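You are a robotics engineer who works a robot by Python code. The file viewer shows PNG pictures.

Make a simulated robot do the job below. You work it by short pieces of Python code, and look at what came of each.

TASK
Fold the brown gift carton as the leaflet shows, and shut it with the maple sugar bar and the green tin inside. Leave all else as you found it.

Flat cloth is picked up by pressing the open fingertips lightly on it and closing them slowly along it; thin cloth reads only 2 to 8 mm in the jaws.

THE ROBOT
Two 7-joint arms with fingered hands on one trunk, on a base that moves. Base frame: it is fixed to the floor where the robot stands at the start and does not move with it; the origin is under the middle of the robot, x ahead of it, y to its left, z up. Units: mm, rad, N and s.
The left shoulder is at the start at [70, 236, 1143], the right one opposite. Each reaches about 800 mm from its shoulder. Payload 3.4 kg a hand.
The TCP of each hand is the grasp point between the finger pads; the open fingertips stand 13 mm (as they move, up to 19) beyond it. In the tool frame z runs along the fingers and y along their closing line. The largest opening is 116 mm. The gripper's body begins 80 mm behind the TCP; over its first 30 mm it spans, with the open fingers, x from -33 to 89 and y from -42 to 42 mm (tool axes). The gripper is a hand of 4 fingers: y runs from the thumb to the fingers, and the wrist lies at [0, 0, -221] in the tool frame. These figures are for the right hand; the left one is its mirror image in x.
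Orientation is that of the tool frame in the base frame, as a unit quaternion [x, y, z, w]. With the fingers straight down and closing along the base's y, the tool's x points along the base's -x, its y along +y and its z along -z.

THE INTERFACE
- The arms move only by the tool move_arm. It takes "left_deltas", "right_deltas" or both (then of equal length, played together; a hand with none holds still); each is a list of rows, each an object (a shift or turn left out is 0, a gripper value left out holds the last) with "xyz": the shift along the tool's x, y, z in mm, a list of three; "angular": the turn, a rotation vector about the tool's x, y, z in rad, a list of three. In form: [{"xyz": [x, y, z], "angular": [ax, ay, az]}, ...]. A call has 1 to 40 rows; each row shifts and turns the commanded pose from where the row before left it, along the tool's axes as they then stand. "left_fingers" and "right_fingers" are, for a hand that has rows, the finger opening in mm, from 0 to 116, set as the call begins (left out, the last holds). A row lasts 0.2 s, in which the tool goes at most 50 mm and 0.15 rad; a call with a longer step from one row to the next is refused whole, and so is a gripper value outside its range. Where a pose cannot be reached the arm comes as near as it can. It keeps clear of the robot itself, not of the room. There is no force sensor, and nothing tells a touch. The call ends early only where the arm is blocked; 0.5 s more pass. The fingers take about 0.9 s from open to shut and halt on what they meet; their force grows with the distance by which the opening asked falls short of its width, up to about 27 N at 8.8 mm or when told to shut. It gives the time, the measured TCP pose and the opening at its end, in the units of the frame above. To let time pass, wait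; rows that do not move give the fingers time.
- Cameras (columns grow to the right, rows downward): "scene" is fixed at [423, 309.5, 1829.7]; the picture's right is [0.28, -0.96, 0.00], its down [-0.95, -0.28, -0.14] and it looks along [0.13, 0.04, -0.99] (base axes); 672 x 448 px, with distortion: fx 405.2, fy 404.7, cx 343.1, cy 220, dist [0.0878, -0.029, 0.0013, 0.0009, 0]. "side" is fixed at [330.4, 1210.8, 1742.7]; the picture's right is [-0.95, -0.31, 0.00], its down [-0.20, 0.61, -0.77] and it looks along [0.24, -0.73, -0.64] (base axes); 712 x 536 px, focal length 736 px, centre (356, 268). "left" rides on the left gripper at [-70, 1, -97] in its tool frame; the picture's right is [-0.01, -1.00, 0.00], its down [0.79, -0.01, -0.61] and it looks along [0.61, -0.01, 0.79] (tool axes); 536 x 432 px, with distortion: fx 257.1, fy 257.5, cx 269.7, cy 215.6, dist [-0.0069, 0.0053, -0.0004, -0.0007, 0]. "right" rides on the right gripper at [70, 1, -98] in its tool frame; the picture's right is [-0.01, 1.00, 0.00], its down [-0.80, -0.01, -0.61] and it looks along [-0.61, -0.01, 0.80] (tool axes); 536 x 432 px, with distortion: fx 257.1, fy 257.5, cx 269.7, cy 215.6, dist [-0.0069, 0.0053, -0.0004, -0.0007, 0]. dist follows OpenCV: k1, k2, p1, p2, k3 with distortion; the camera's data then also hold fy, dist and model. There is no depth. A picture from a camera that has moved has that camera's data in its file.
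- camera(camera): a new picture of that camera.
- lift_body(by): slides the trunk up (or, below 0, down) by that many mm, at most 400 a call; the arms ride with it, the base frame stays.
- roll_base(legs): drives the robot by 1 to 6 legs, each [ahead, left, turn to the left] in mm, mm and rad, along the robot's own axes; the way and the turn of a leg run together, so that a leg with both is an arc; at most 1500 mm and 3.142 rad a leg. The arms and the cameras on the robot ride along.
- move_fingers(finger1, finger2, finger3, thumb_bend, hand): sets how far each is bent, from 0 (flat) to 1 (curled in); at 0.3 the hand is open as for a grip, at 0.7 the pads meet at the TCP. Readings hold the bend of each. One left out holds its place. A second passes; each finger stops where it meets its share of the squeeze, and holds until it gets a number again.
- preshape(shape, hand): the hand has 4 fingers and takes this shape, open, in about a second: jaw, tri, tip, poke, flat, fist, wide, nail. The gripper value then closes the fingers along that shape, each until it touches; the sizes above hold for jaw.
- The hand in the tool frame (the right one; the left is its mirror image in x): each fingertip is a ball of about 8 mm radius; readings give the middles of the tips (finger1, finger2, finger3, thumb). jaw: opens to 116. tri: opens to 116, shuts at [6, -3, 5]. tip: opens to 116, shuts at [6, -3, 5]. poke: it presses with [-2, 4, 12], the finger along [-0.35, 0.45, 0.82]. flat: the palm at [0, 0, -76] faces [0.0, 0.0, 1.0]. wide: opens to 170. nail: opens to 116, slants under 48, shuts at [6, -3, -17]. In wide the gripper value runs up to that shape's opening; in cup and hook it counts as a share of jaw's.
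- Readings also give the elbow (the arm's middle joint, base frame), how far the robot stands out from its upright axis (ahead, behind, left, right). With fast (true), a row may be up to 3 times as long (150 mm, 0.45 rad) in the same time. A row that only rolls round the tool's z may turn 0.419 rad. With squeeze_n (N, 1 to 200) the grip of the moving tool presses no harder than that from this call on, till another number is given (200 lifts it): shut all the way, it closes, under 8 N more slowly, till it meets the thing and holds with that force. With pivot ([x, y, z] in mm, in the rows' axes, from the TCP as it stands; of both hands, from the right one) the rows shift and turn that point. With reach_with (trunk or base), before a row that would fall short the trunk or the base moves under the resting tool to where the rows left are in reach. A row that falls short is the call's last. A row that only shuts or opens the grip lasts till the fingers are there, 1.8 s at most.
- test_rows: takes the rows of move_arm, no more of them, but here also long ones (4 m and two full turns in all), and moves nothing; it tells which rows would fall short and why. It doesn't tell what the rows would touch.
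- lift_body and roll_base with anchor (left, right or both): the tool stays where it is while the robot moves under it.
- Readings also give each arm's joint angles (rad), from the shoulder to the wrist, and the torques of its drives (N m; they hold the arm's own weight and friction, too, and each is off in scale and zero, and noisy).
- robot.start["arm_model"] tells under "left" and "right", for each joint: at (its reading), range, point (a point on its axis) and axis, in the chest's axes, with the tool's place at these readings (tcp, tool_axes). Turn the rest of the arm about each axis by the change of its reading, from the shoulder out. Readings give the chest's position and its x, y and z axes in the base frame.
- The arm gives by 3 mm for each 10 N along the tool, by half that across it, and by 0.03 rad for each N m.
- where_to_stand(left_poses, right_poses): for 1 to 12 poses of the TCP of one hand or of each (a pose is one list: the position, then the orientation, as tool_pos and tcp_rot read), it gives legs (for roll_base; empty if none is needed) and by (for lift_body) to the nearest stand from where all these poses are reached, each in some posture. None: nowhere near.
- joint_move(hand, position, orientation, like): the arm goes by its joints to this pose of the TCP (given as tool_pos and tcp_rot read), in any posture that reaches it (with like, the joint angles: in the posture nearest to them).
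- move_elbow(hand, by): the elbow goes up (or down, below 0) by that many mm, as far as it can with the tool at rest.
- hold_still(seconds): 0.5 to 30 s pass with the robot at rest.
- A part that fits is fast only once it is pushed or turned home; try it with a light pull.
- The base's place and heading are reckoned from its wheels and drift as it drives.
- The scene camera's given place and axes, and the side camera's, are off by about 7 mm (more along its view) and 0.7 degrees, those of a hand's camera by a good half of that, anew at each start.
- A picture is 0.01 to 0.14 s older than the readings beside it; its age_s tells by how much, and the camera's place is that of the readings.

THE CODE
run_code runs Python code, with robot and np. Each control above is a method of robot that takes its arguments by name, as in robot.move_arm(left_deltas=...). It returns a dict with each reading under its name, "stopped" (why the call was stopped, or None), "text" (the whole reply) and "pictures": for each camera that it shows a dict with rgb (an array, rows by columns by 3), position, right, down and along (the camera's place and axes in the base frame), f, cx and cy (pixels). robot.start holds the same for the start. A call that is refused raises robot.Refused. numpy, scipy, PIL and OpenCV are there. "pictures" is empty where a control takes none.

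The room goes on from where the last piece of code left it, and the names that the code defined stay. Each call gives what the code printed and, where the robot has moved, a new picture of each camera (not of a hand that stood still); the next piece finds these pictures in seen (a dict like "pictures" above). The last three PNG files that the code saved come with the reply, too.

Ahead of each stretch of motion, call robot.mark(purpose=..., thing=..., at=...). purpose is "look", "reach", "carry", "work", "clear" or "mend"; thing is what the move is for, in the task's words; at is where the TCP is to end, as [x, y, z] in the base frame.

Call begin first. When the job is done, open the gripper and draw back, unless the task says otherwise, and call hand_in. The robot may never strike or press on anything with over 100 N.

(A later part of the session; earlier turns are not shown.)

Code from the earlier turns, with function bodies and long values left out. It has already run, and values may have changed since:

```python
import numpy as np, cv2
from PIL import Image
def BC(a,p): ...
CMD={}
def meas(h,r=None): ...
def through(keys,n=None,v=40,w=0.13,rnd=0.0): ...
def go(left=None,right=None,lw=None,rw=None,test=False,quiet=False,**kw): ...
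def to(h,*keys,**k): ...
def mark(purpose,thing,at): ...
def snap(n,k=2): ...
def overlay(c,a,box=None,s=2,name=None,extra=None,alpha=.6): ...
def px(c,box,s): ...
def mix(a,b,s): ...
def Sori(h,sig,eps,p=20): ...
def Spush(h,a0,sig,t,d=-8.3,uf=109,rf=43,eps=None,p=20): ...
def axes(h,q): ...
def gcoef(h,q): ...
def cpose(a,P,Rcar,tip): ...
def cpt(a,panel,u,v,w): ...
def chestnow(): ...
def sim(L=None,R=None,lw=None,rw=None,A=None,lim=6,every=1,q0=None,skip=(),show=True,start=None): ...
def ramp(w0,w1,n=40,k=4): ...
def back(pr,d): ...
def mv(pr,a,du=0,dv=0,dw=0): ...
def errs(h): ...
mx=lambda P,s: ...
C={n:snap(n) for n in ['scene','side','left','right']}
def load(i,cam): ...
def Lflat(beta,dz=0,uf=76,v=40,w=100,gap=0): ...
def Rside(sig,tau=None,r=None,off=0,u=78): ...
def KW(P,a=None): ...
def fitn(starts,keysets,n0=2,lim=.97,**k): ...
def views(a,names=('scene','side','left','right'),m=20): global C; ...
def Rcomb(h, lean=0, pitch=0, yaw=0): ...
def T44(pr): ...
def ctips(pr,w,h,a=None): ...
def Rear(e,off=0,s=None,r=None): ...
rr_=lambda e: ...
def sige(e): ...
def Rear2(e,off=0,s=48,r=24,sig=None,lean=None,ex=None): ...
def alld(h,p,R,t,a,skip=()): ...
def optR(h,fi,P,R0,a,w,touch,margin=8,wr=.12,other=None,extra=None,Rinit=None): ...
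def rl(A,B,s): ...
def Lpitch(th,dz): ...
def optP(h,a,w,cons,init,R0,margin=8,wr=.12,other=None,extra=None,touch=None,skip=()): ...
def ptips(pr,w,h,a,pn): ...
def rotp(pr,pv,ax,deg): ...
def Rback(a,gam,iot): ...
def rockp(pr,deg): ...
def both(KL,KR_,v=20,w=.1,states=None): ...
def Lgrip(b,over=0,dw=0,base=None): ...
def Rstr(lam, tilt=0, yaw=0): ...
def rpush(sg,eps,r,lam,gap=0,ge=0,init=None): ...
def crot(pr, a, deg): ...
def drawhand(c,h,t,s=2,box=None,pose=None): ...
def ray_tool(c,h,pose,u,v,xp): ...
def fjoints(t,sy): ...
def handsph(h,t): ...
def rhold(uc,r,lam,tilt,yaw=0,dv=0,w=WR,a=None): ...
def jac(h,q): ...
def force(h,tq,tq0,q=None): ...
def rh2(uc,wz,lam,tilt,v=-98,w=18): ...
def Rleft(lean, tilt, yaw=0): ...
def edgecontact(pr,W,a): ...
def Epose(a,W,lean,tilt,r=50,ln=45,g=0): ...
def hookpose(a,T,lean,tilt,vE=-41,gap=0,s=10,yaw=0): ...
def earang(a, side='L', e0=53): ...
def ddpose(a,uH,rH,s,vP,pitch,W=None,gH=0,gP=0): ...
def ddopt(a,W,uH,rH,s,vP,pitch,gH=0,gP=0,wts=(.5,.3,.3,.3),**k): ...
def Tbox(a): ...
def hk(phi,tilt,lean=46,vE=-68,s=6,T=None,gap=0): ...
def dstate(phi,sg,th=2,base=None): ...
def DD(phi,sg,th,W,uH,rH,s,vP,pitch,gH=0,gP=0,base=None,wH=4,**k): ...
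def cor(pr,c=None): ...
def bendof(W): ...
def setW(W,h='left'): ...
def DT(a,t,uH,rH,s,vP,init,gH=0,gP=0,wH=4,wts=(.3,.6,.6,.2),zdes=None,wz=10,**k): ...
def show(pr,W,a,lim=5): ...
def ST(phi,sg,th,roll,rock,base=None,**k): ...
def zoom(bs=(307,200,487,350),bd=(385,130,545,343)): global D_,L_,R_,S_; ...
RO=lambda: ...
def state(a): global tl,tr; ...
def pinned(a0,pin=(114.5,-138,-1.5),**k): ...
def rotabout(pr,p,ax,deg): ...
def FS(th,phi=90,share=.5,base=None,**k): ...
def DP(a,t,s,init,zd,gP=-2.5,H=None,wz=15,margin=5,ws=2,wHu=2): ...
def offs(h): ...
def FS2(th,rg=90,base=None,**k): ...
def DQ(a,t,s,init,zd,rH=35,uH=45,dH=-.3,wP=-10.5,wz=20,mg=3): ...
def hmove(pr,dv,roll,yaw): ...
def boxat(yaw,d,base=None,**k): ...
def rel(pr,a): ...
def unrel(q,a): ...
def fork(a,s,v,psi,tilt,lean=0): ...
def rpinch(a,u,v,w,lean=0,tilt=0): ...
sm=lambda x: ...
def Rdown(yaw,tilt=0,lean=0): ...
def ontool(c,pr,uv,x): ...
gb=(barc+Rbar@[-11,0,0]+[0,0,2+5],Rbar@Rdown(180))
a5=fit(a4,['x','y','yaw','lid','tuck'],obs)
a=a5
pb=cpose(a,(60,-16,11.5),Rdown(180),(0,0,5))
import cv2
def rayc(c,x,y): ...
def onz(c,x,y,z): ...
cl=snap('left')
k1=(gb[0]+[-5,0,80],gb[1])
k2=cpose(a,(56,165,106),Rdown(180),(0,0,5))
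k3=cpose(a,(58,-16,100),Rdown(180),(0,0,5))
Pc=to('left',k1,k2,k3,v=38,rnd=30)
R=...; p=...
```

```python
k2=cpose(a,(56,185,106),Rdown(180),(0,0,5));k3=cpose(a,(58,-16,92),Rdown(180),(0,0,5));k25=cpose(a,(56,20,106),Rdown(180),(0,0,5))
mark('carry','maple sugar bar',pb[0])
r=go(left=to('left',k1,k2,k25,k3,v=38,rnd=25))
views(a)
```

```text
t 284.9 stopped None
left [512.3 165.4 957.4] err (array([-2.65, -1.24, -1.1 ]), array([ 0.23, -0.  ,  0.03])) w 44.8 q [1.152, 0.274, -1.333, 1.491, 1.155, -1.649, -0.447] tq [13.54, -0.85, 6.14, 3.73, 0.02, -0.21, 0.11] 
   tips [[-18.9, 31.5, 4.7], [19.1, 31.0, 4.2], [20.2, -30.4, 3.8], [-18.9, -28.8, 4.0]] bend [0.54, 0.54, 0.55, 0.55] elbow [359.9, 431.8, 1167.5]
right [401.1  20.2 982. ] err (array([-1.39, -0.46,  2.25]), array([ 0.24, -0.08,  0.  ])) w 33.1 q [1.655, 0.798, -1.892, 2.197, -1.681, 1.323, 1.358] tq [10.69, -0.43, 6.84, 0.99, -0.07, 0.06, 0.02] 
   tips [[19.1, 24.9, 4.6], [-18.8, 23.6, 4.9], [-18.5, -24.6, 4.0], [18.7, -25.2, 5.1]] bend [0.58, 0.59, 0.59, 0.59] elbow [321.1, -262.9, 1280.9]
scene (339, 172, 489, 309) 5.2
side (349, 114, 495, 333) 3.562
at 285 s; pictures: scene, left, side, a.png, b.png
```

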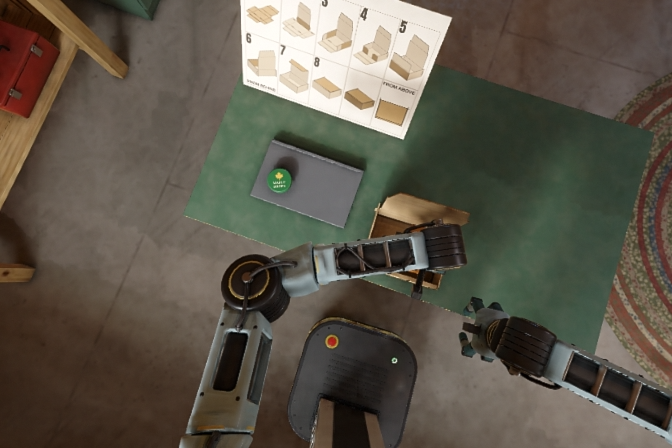

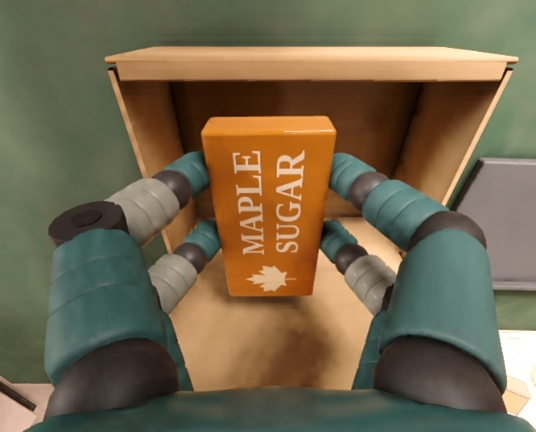

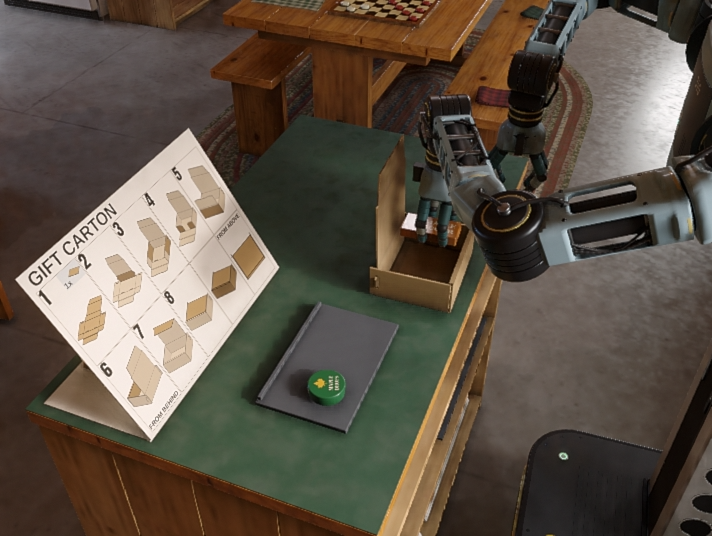

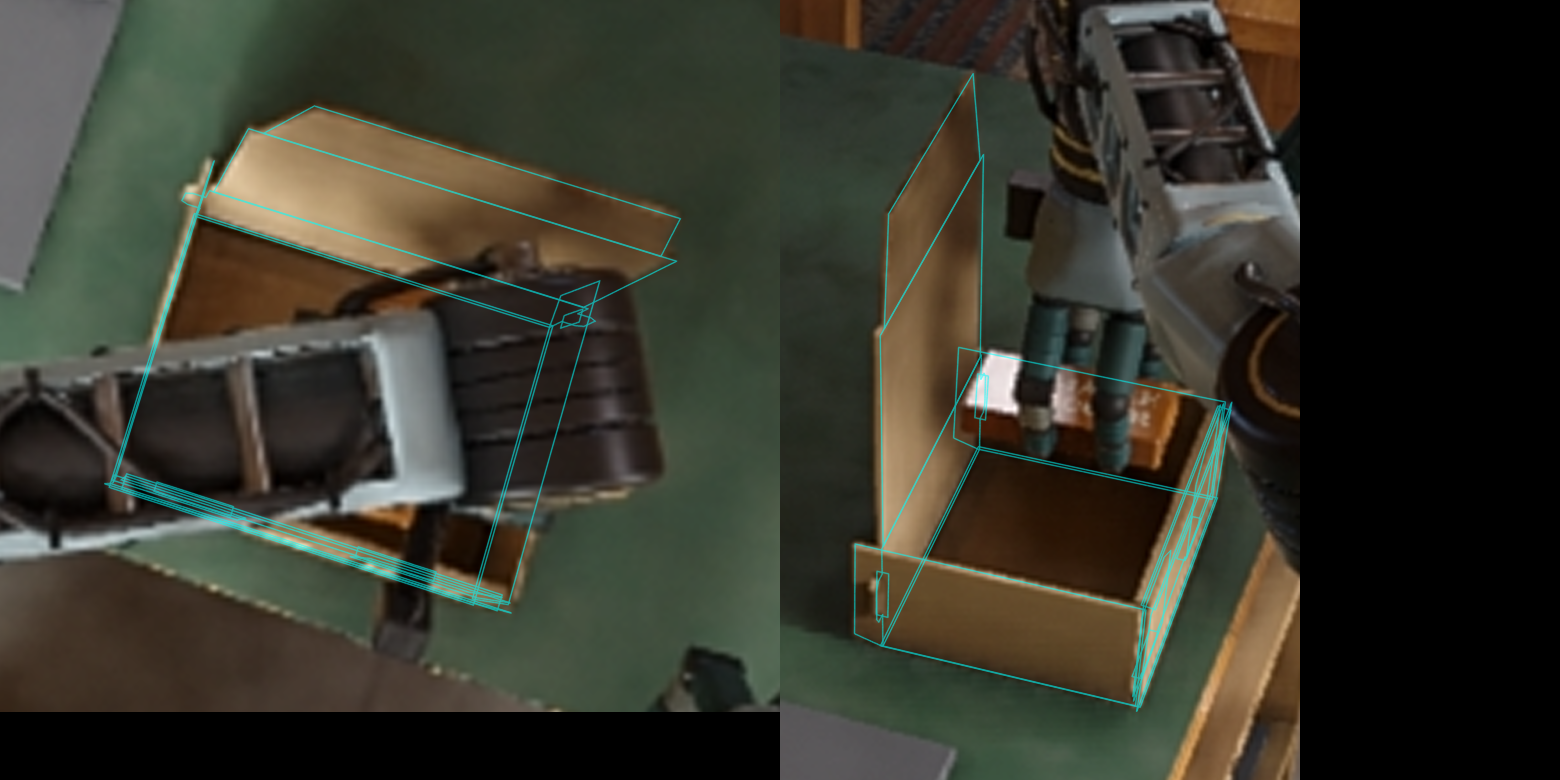

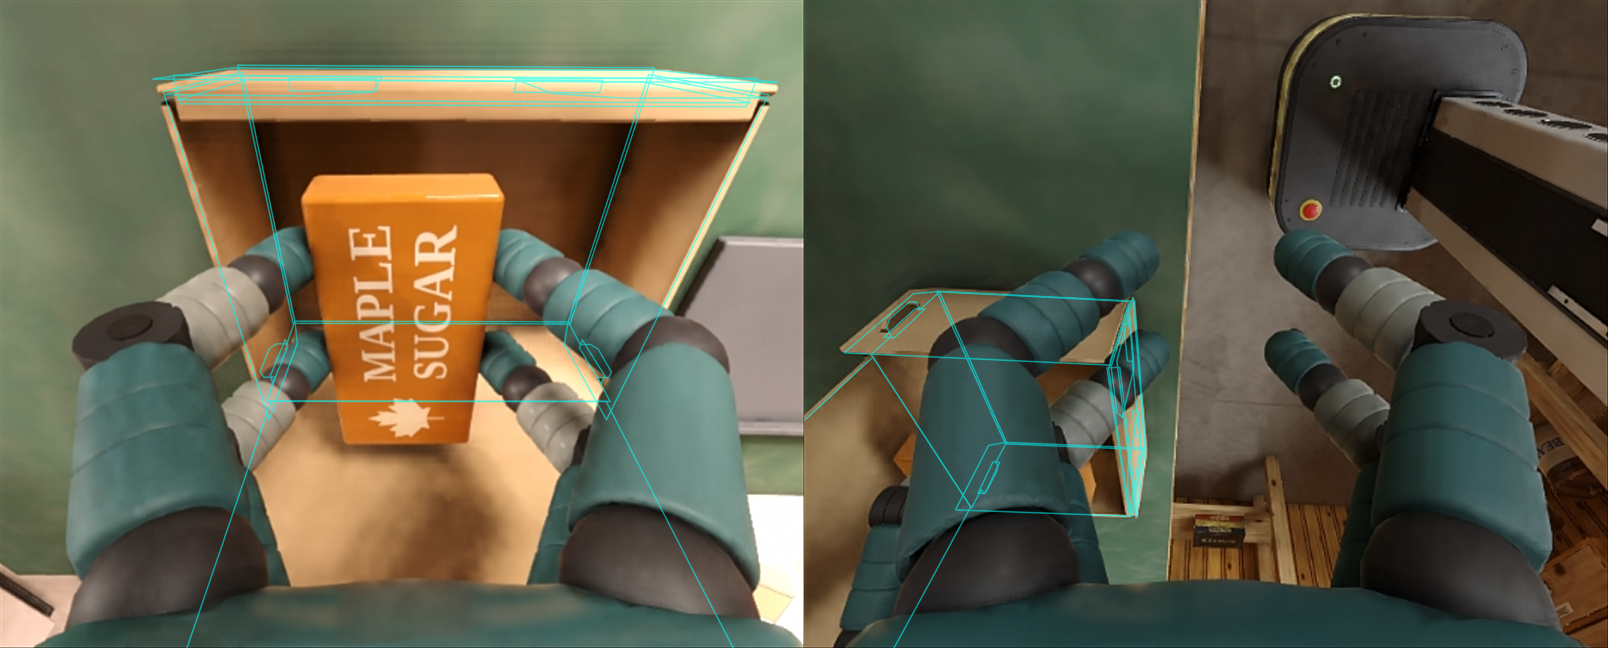

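```python
Lp=px(C['left'],(0,0),1.5)
for nm in [('front',-65,88.5,-3),('front',-65,88.5,0),('inner',-72,81.5,-3),('inner',-72,81.5,0),('inner',-132,81.5,-3),('ridge',-66,81,-3),('ridge',-71,81,-3),('front',-2,88.5,-3),('sL',1,149.5,0),('back',194,0,0),('back',132,0,0)]:
    print(nm,BC(a,cpt(a,*nm)).round(1))
Image.fromarray(np.vstack([overlay(C['left'],None,(90,30,310,110),7),overlay(C['left'],None,(316,30,536,110),7)])).save('a.png')
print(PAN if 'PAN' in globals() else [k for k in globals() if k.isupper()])
```

```text
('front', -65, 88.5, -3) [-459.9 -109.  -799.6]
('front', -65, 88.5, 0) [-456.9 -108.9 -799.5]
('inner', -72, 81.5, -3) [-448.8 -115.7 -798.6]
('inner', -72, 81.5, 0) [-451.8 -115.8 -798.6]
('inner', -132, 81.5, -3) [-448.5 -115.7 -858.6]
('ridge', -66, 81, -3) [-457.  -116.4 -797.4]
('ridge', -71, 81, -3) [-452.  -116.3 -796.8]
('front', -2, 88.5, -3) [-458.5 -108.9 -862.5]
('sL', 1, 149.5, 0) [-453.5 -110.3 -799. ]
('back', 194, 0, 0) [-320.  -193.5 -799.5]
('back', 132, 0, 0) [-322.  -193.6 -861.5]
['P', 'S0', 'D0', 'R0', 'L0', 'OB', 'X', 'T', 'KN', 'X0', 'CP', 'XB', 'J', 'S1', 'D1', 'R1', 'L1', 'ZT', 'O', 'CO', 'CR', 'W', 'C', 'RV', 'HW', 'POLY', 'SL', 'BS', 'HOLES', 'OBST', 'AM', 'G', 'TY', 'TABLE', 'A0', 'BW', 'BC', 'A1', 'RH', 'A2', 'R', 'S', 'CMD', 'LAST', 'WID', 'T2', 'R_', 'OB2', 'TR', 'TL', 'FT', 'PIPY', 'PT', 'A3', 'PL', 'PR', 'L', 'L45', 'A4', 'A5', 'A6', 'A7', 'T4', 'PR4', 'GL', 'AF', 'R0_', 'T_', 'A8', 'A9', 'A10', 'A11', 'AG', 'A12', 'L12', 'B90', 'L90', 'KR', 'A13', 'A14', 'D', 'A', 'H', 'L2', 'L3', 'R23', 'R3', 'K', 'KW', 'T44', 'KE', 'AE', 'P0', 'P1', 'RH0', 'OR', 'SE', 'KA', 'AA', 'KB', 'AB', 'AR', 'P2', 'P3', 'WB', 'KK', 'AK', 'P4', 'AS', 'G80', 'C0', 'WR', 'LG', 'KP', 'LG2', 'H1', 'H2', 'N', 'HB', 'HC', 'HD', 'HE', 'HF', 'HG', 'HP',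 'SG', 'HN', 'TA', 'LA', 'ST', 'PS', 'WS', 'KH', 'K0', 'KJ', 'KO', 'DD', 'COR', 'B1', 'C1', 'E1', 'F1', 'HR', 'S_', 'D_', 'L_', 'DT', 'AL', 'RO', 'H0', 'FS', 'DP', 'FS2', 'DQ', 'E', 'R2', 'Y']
at 285 s; pictures: a.png
```

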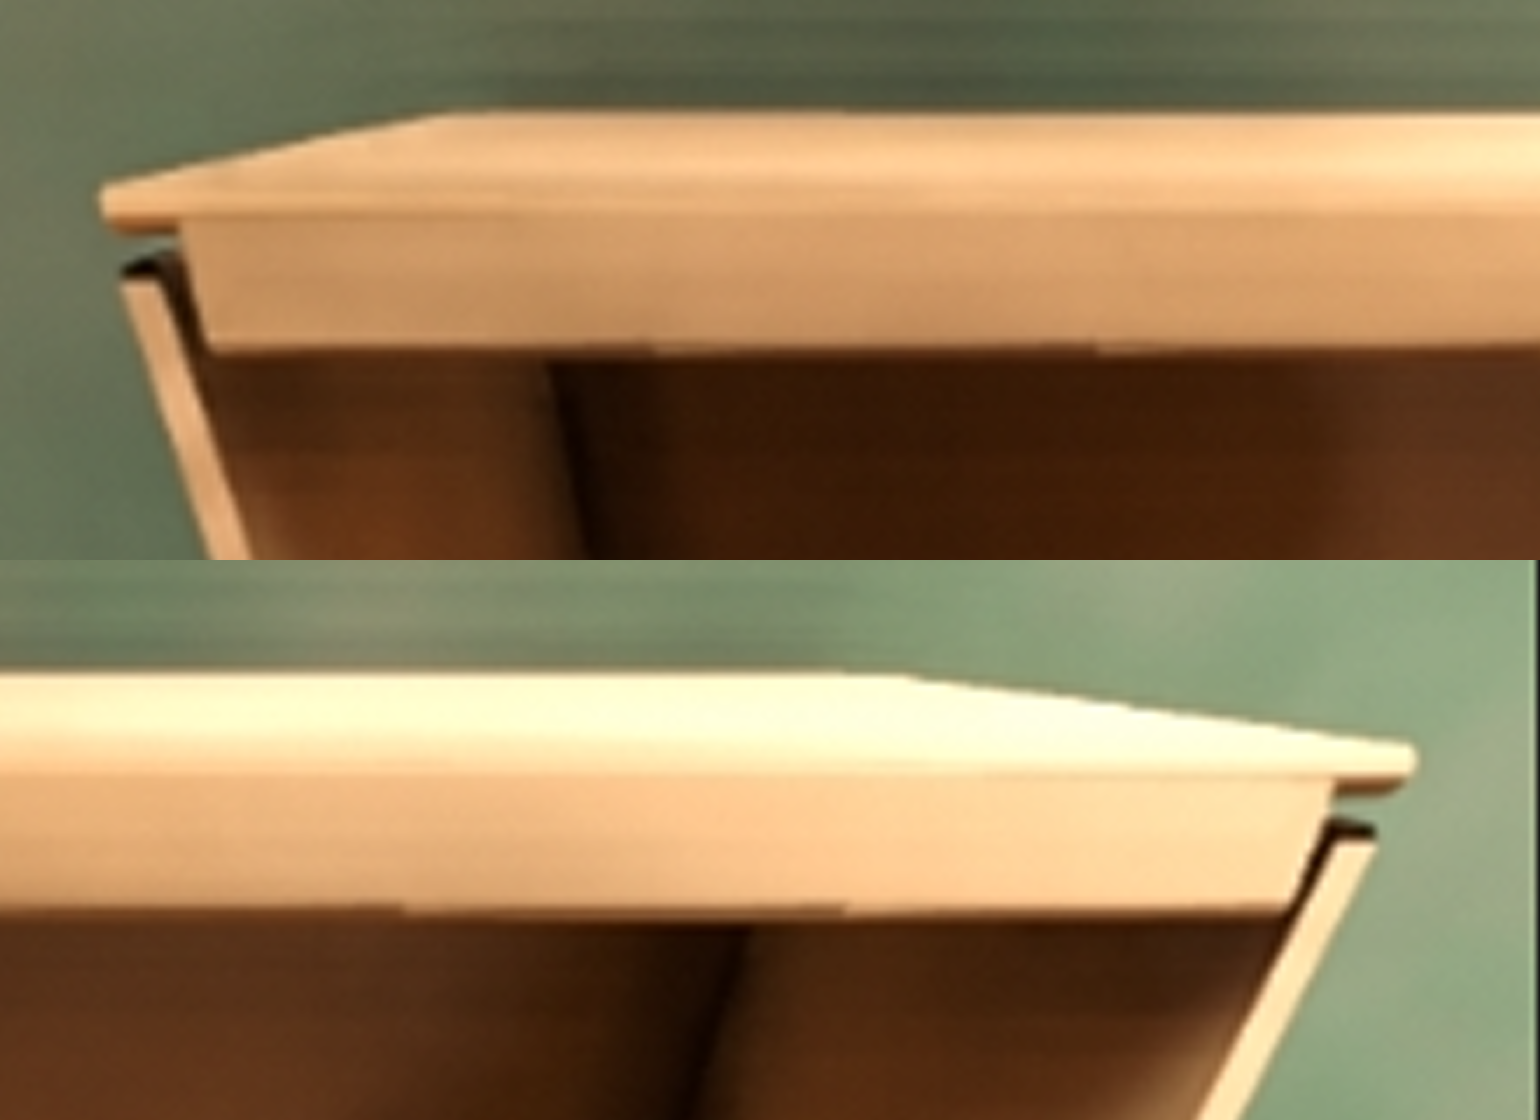

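```python
cl=C['left']
for nm,(x,y),w in [('sR top',(110.4,70),62.5),('sL top',(509.9,70.7),62.5),('front top R',(104.7,57.1),63),('front top L',(518.1,57.9),63),('inner top R',(120.3,80.3),64),('inner top L',(500.3,81),64),('bot R',(153.6,46.1),-2),('bot L',(445.3,46.4),-2),('ridge outer R',(115.7,60.3),65),('ridge outer L',(506.4,60.7),65)]:
    print(nm,BC(a,onz(cl,x,y,861.5+w)).round(1))
print(BC(a,cl['position']),BC(a,meas('left')[0]))
Image.fromarray(overlay(C['left'],None,(90,100,536,330),3.4)).save('a.png')
```

```text
sR top [  4.  -87.   62.5]
sL top [ 3.5 88.1 62.5]
front top R [ -0.8 -87.3  63. ]
front top L [-1.3 88.4 63. ]
inner top R [  7.8 -83.3  64. ]
inner top L [ 7.3 85.  64. ]
bot R [ -0.3 -90.   -2. ]
bot L [-1.1 93.2 -2. ]
ridge outer R [  0.1 -82.1  65. ]
ridge outer L [-0.5 82.5 65. ]
[-13.8 -17.8 190.4] [ 55.4 -17.3  95.9]
at 285 s; pictures: a.png
```

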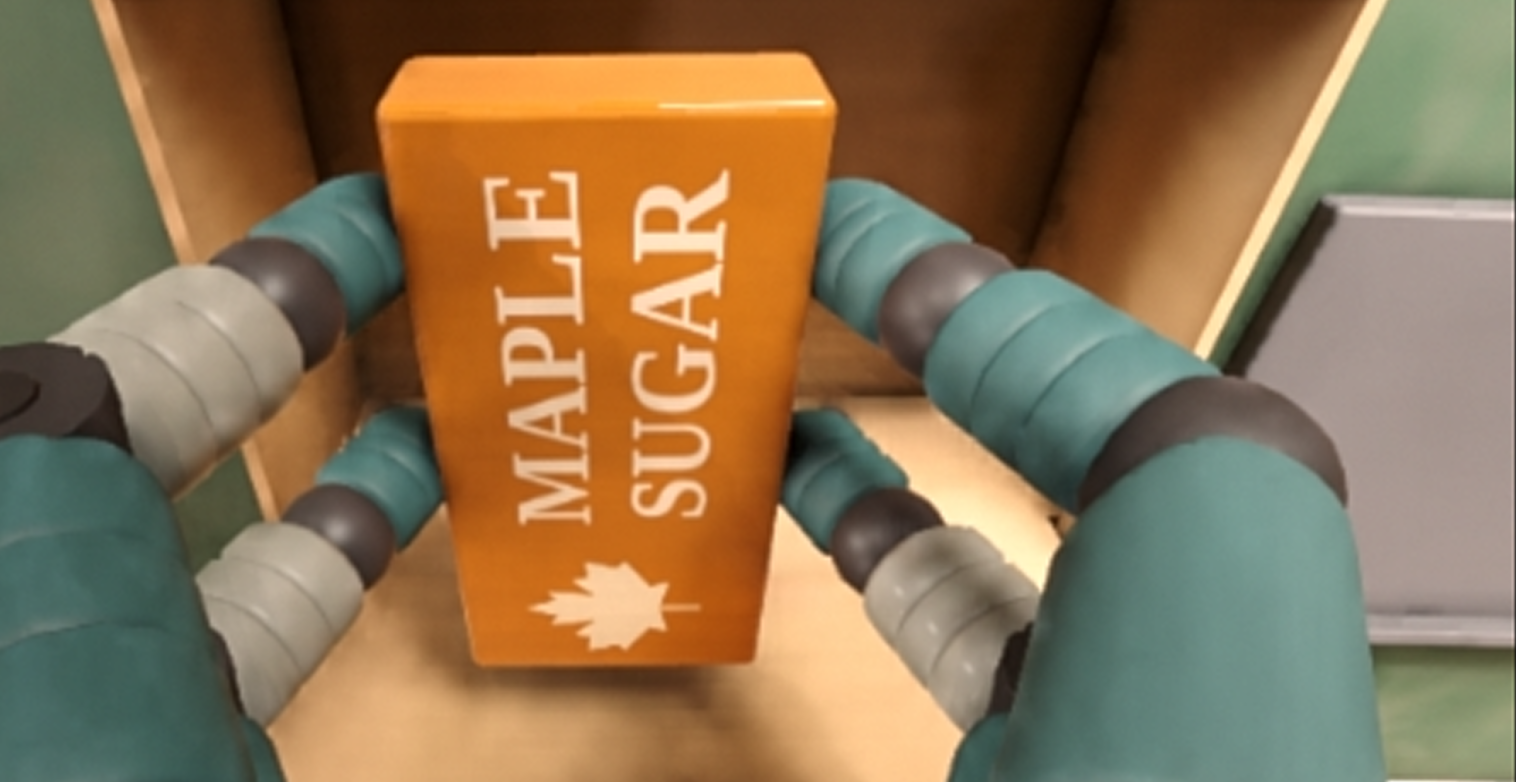

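```python
a5=dict(a5);a5['x']+=1.6;a5['y']+=0.4;a=a5
f=offs('left')
pbm=cpose(a,(60,-16,15.3),Rdown(180),(0,0,0));pb=f(pbm)
mark('carry','maple sugar bar',pbm[0])
r=go(left=to('left',pb,v=25))
print(BC(a,meas('left')[0]))
```

```text
t 286.3 stopped None
left [519.6 168.5 878.9] err (array([-1.61,  0.27,  1.  ]), array([ 0.12,  0.34, -0.05])) w 44.8 q [1.047, 0.232, -1.395, 1.323, 1.068, -1.487, -0.534] tq [13.4, -1.06, 5.47, 4.16, 0.01, -0.08, 0.08] 
   tips [[-18.9, 31.5, 4.7], [19.1, 31.0, 4.2], [20.2, -30.4, 3.8], [-18.9, -28.8, 4.0]] bend [0.54, 0.54, 0.55, 0.55] elbow [349.6, 420.1, 1141.6]
right [401.1  20.3 982. ] err (array([-1.39, -0.36,  2.25]), array([ 0.24, -0.08,  0.  ])) w 33.1 q [1.655, 0.798, -1.892, 2.197, -1.681, 1.323, 1.358] tq [10.52, -0.15, 7.01, 0.98, -0.05, 0.06, 0.02] 
   tips [[19.1, 24.9, 4.6], [-18.8, 23.6, 4.9], [-18.5, -24.6, 4.0], [18.7, -25.2, 5.1]] bend [0.58, 0.59, 0.59, 0.59] elbow [321.1, -262.9, 1280.9]
[ 61.  -14.5  17.4]
at 286 s; pictures: scene, left, side
```

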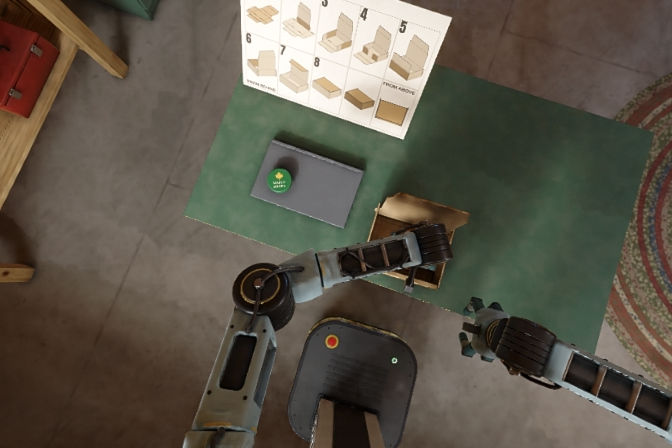

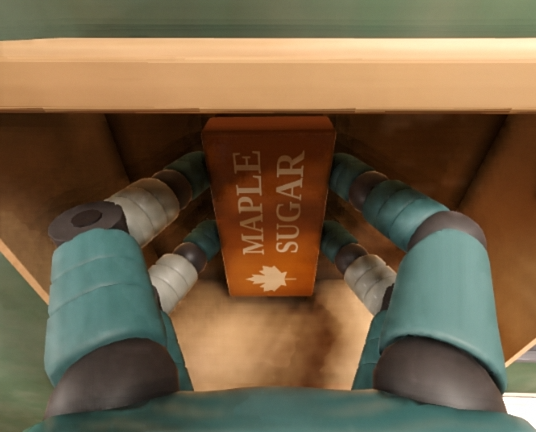

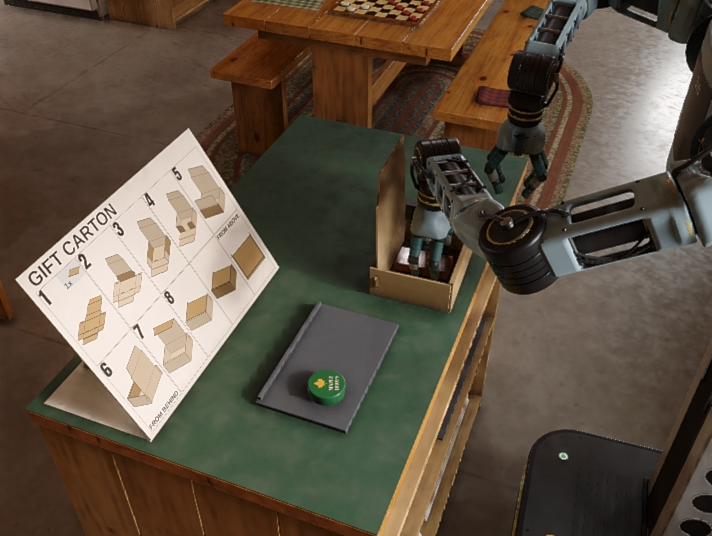

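```python
r=go(left=[mv(CMD['left'],a,0,0,-2.5)],quiet=True)
print(BC(a,meas('left')[0]))
mark('clear','maple sugar bar',meas('left')[0]+[0,0,100])
r=go(left=[CMD['left']]*2,lw=60)
print(BC(a,meas('left')[0]))
cs=snap('scene');cd=snap('side')
Image.fromarray(np.hstack([overlay(cs,None,(255,155,305,205),14),overlay(cd,None,(300,360,350,410),14)])).save('a.png')
```

```text
[ 61.  -14.9  16.1]
t 288.4 stopped None
left [519.8 166.8 876.9] err (array([-1.41, -1.43,  1.5 ]), array([ 0.11, -0.  ,  0.07])) w 49.9 q [1.044, 0.232, -1.396, 1.319, 1.065, -1.48, -0.534] tq [12.45, -1.37, 4.47, 2.96, 0.05, -0.29, 0.08] 
   tips [[-19.1, 33.1, 3.2], [19.0, 31.8, 4.5], [19.4, -33.0, 3.7], [-19.1, -31.7, 4.0]] bend [0.52, 0.53, 0.53, 0.52] elbow [350.8, 422.3, 1140.6]
right [400.8  20.2 982. ] err (array([-1.69, -0.46,  2.25]), array([ 0.24, -0.08,  0.  ])) w 33.1 q [1.655, 0.798, -1.892, 2.197, -1.681, 1.323, 1.356] tq [10.7, -0.68, 6.96, 0.97, -0.08, 0.07, 0.01] 
   tips [[19.1, 24.9, 4.6], [-18.8, 23.6, 4.9], [-18.5, -24.6, 4.0], [18.7, -25.2, 5.1]] bend [0.58, 0.59, 0.59, 0.59] elbow [321.1, -262.9, 1280.9]
[ 61.3 -16.2  15.4]
at 289 s; pictures: scene, left, side, a.png
```

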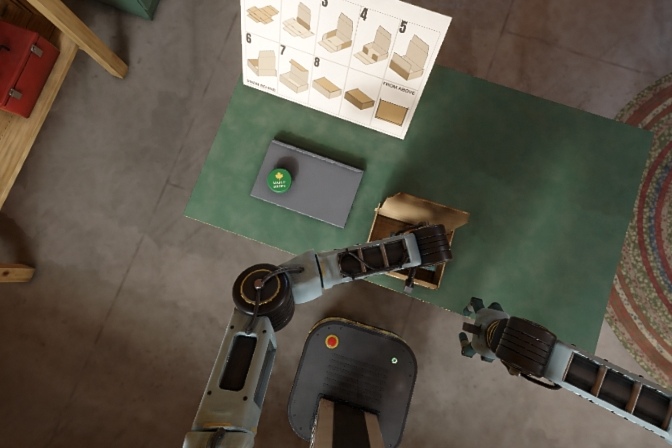

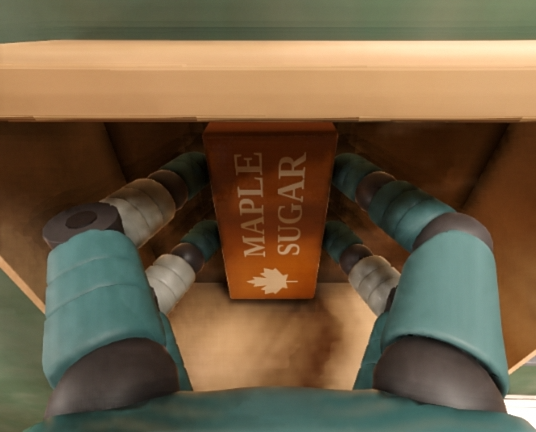

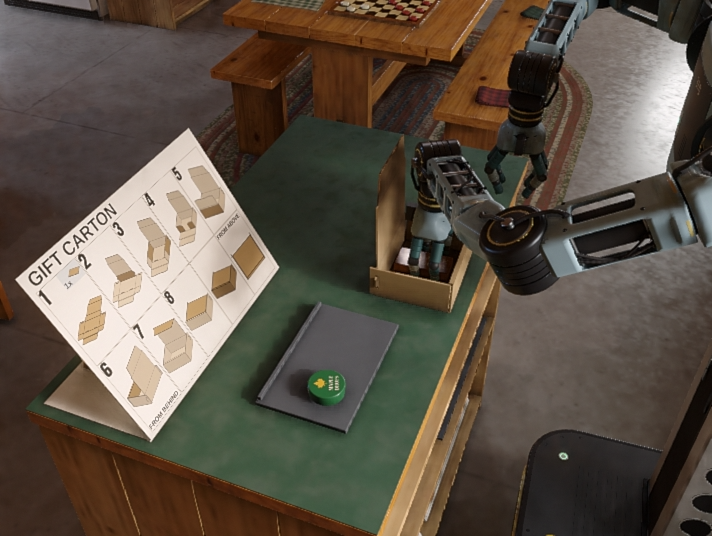

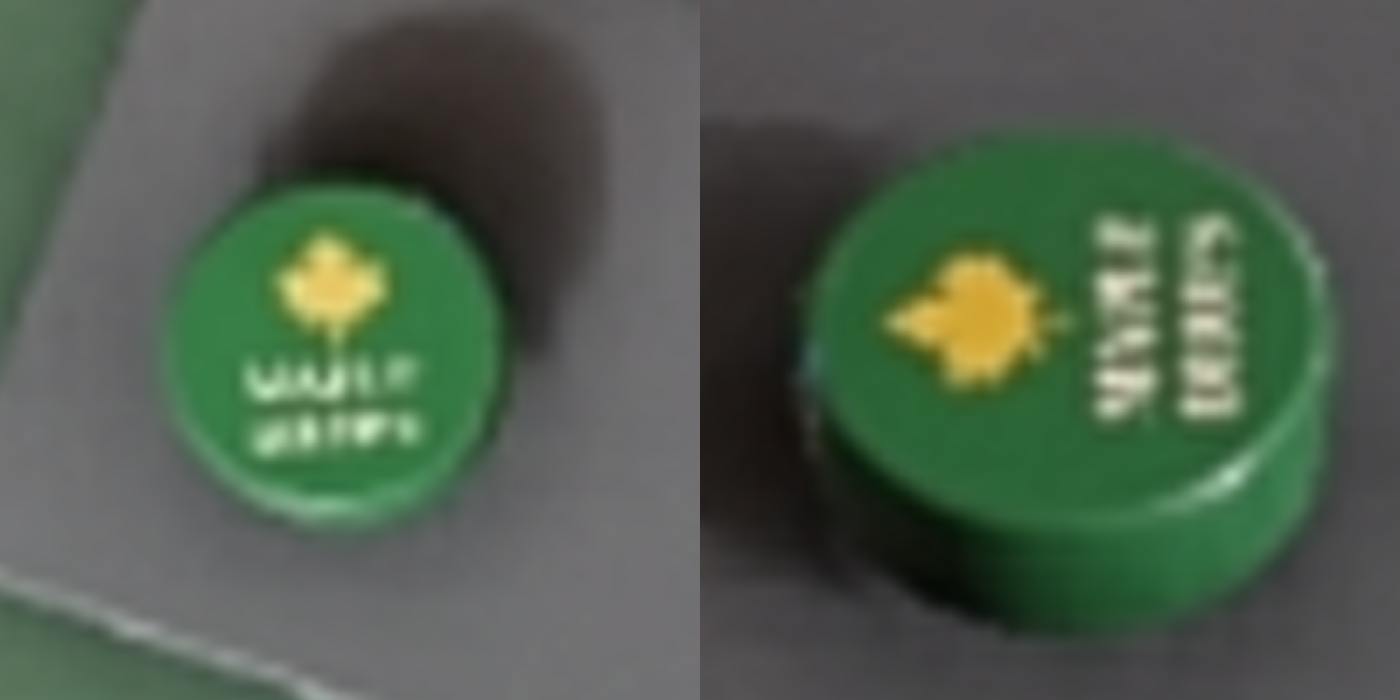

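```python
r=robot.camera(camera='left');print(r['text'][:1200]);print({k:v for k,v in r.items() if k not in('pictures','text')})
views(a)
```

```text
taken
{'stopped': None, 'taken': ''}
scene (339, 171, 489, 309) 5.2
side (348, 114, 494, 333) 3.562
at 289 s; pictures: a.png, b.png
```

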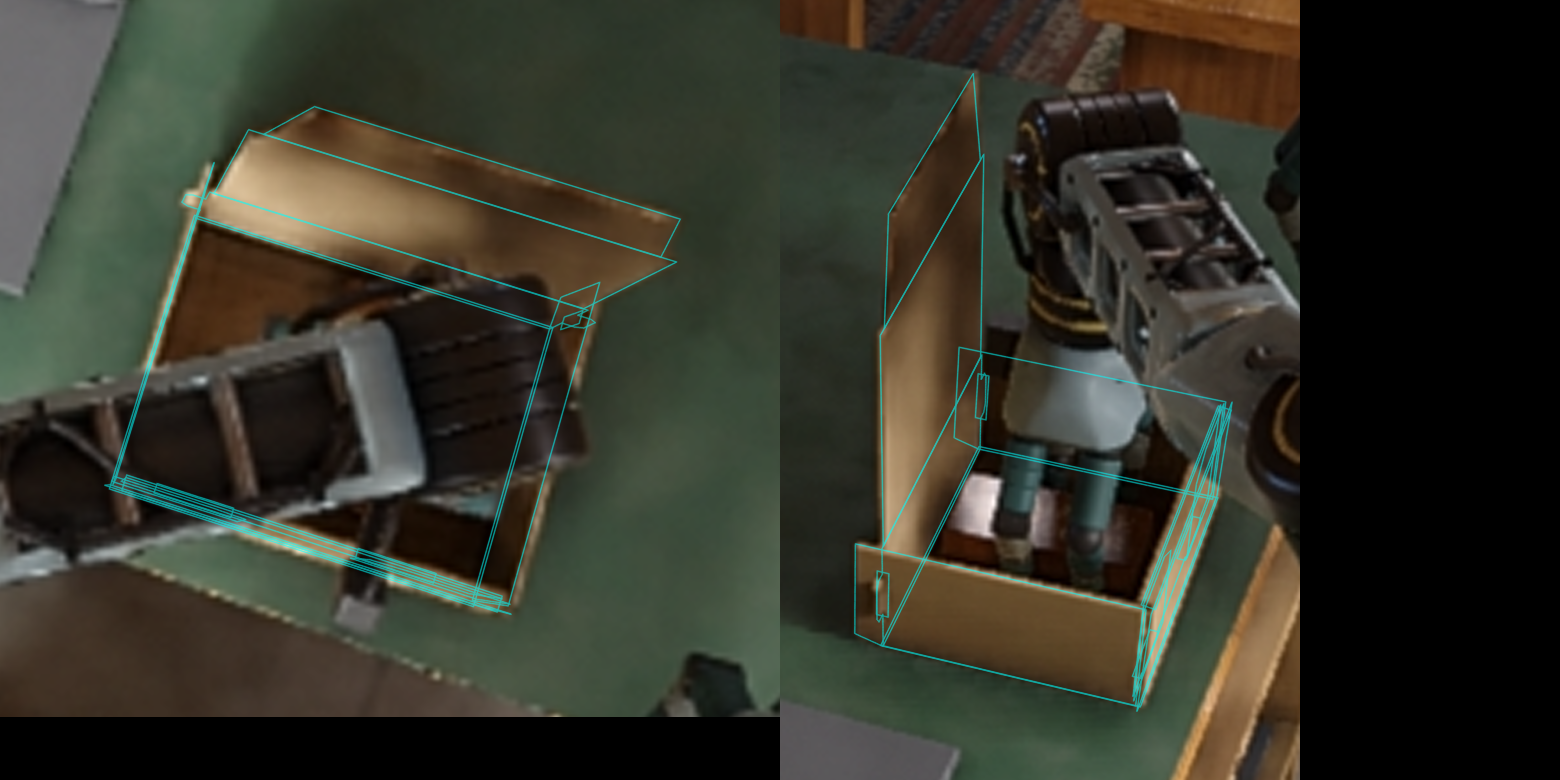

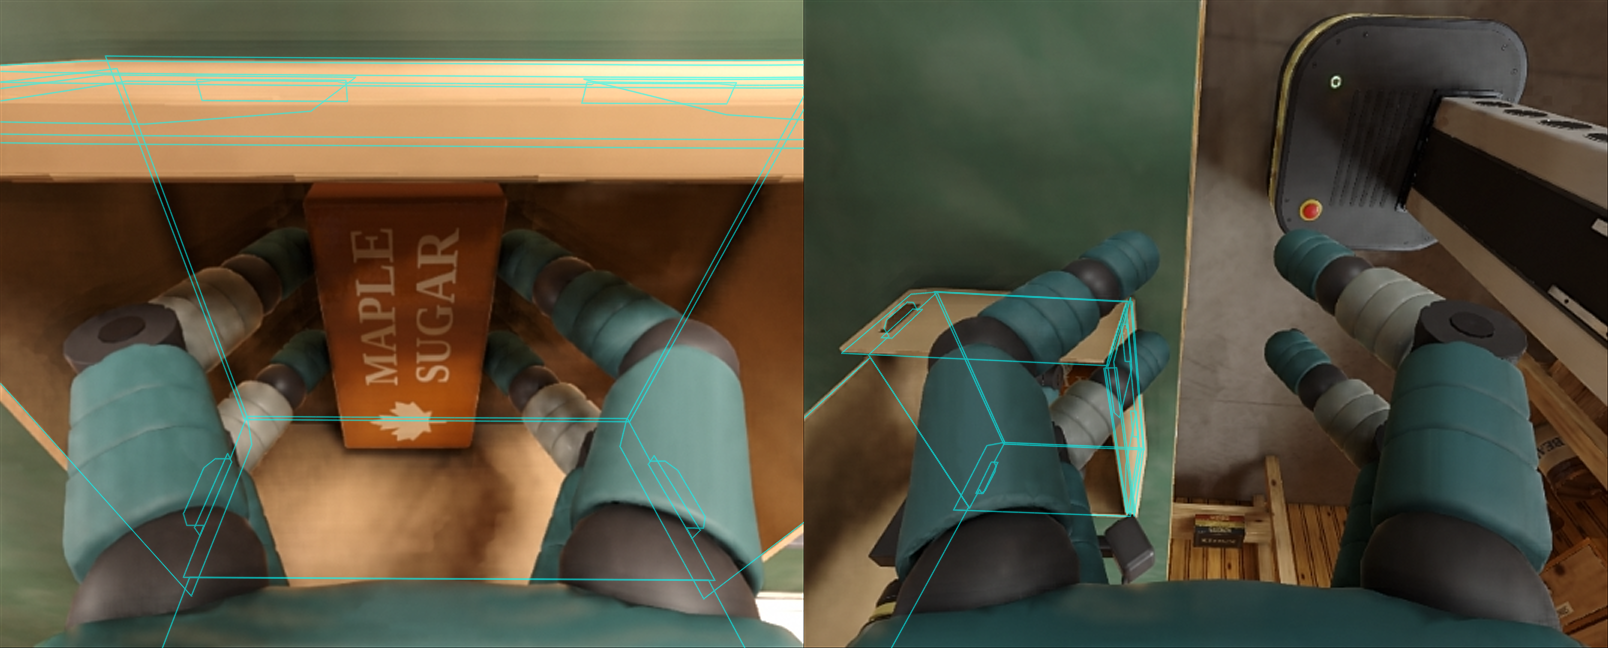

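```python
c0=CMD['left']
r=go(left=[mv(c0,a,0,0,d) for d in (2.5,5,9,16,26)],lw=60)
print(BC(a,meas('left')[0]))
tc=[onz(cs,255+336/14,155+345/14,889.4),onz(cd,300+(1068-700)/14,360+322/14,889.4)];print(tc)
```

```text
t 290.2 stopped None
left [518.3 168.8 900.7] err (array([-2.91,  0.57, -0.7 ]), array([0.12, 0.11, 0.07])) w 60.1 q [1.072, 0.253, -1.372, 1.381, 1.086, -1.536, -0.511] tq [13.71, -1.14, 5.53, 3.9, 0.1, -0.25, 0.08] 
   tips [[-19.2, 38.9, 3.7], [18.9, 39.3, 5.7], [18.4, -39.2, 4.9], [-18.3, -37.6, 3.9]] bend [0.49, 0.49, 0.49, 0.48] elbow [351.8, 423.5, 1146.2]
right [401.   20.2 982. ] err (array([-1.49, -0.46,  2.25]), array([ 0.24, -0.08,  0.  ])) w 33.1 q [1.655, 0.798, -1.892, 2.197, -1.681, 1.323, 1.358] tq [10.81, -0.72, 6.95, 1.03, -0.07, 0.05, 0.02] 
   tips [[19.1, 24.9, 4.6], [-18.8, 23.6, 4.9], [-18.5, -24.6, 4.0], [18.7, -25.2, 5.1]] bend [0.58, 0.59, 0.59, 0.59] elbow [321.1, -262.9, 1280.9]
[ 59.7 -14.2  39.2]
[array([599.4, 510.7, 889.4]), array([599.5, 510.3, 889.4])]
at 290 s; pictures: scene, left, side
```

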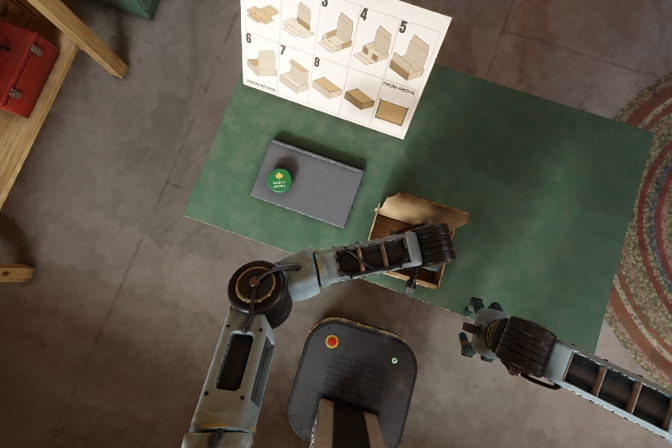

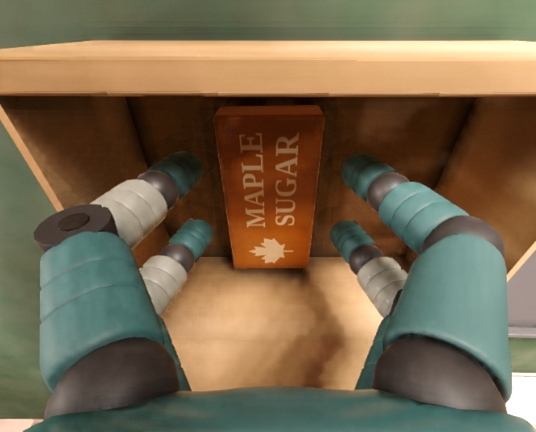

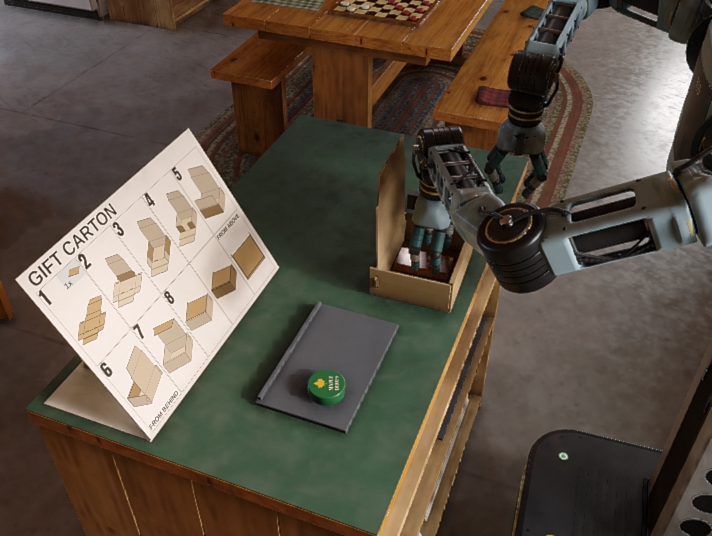

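```python
tin=np.array([599.5,510.5,889.4]);Rt=cpose(a,(0,0,0),Rdown(-90),(0,0,0))[1]
k1=cpose(a,(56,-10,108),Rdown(180),(0,0,0));k2=cpose(a,(58,170,112),Rdown(215),(0,0,0));hv=(tin+[1.5,0,48],Rt)
Pt=to('left',k1,k2,hv,v=42,rnd=30,w=0.14)
print(len(Pt));sim(L=Pt,lw=72,A=a,lim=16)
print(go(left=Pt,lw=72,test=True))
```

```text
16
 0 L q[1.1 0.3 -1.4 1.4 1.1 -1.6 -0.5] ['sR:f2m 13.9(in)']
 1 L q[1.1 0.3 -1.3 1.4 1.1 -1.6 -0.5] []
 2 L q[1.1 0.4 -1.3 1.5 1.2 -1.6 -0.5] []
 3 L q[1.1 0.5 -1.3 1.6 1.2 -1.7 -0.4] []
 4 L q[1.1 0.6 -1.2 1.7 1.2 -1.7 -0.3] []
 5 L q[1.1 0.6 -1.2 1.7 1.2 -1.7 -0.2] []
 6 L q[1.1 0.7 -1.2 1.6 1.2 -1.6 -0.2] ['lid:f2p 15.3(in)']
 7 L q[1.1 0.7 -1.2 1.6 1.2 -1.6 -0.1] []
 8 L q[1.0 0.8 -1.1 1.6 1.2 -1.6 -0.0] []
 9 L q[1.0 0.8 -1.1 1.6 1.2 -1.6 0.0] []
10 L q[1.0 0.9 -1.1 1.5 1.2 -1.6 0.1] []
11 L q[1.0 0.8 -1.1 1.4 1.2 -1.6 0.1] []
12 L q[1.0 0.8 -1.1 1.3 1.2 -1.6 0.2] []
13 L q[1.0 0.8 -1.1 1.2 1.2 -1.5 0.2] []
14 L q[1.0 0.8 -1.1 1.2 1.2 -1.5 0.2] []
15 L q[1.0 0.8 -1.1 1.1 1.2 -1.5 0.2] []
16 rows: every row is in reach
left fingertips at the last pose, as now bent (base frame): [[637.0, 491.0, 933.0], [639.0, 529.0, 932.0], [561.0, 531.0, 932.0], [561.0, 493.0, 933.0]]
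{'stopped': None, 'text': 'every row is in reach\nleft fingertips at the last pose, as now bent (base frame): [[637.0, 491.0, 933.0], [639.0, 529.0, 932.0], [561.0, 531.0, 932.0], [561.0, 493.0, 933.0]]', 'every row is in reach': '', 'left fingertips at the last pose, as now bent (base frame)': [[637.0, 491.0, 933.0], [639.0, 529.0, 932.0], [561.0, 531.0, 932.0], [561.0, 493.0, 933.0]], 'pictures': {}}
at 290 s; pictures: scene, side
```

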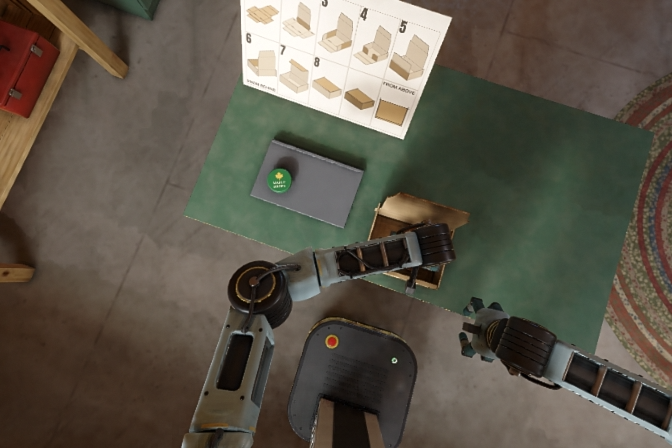

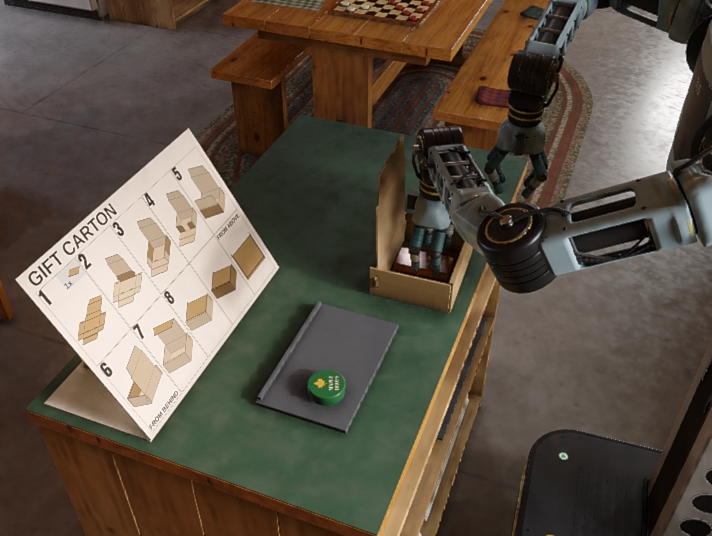

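```python
k2=cpose(a,(54,185,112),Rdown(215),(0,0,0))
Pt=to('left',k1,k2,hv,v=42,rnd=30,w=0.14)
mark('reach','green tin',tin)
r=go(left=Pt,lw=70)
views(a)
```

```text
t 294.6 stopped None
left [600.2 508.4 935.2] err (array([-0.8, -2.1, -2.2]), array([-0.  , -0.16, -0.14])) w 69.2 q [1.035, 0.801, -1.045, 1.161, 1.19, -1.529, 0.237] tq [12.94, 3.15, 5.24, 3.21, 0.06, -0.19, 0.08] 
   tips [[-18.9, 43.3, 3.6], [19.4, 43.0, 4.8], [18.6, -42.1, 5.7], [-19.1, -43.0, 4.1]] bend [0.46, 0.46, 0.46, 0.46] elbow [294.7, 565.4, 1180.5]
right [402.2  22.4 981.9] err (array([-0.29,  1.74,  2.15]), array([ 0.24, -0.08,  0.  ])) w 33.1 q [1.649, 0.796, -1.895, 2.196, -1.686, 1.319, 1.358] tq [10.95, -0.46, 6.75, 1.03, -0.07, 0.04, 0.03] 
   tips [[19.1, 24.9, 4.6], [-18.8, 23.6, 4.9], [-18.5, -24.6, 4.0], [18.7, -25.2, 5.1]] bend [0.58, 0.59, 0.59, 0.59] elbow [322.2, -265.0, 1282.9]
scene (339, 171, 489, 309) 5.2
side (348, 114, 494, 333) 3.562
at 295 s; pictures: scene, left, side, a.png, b.png
```

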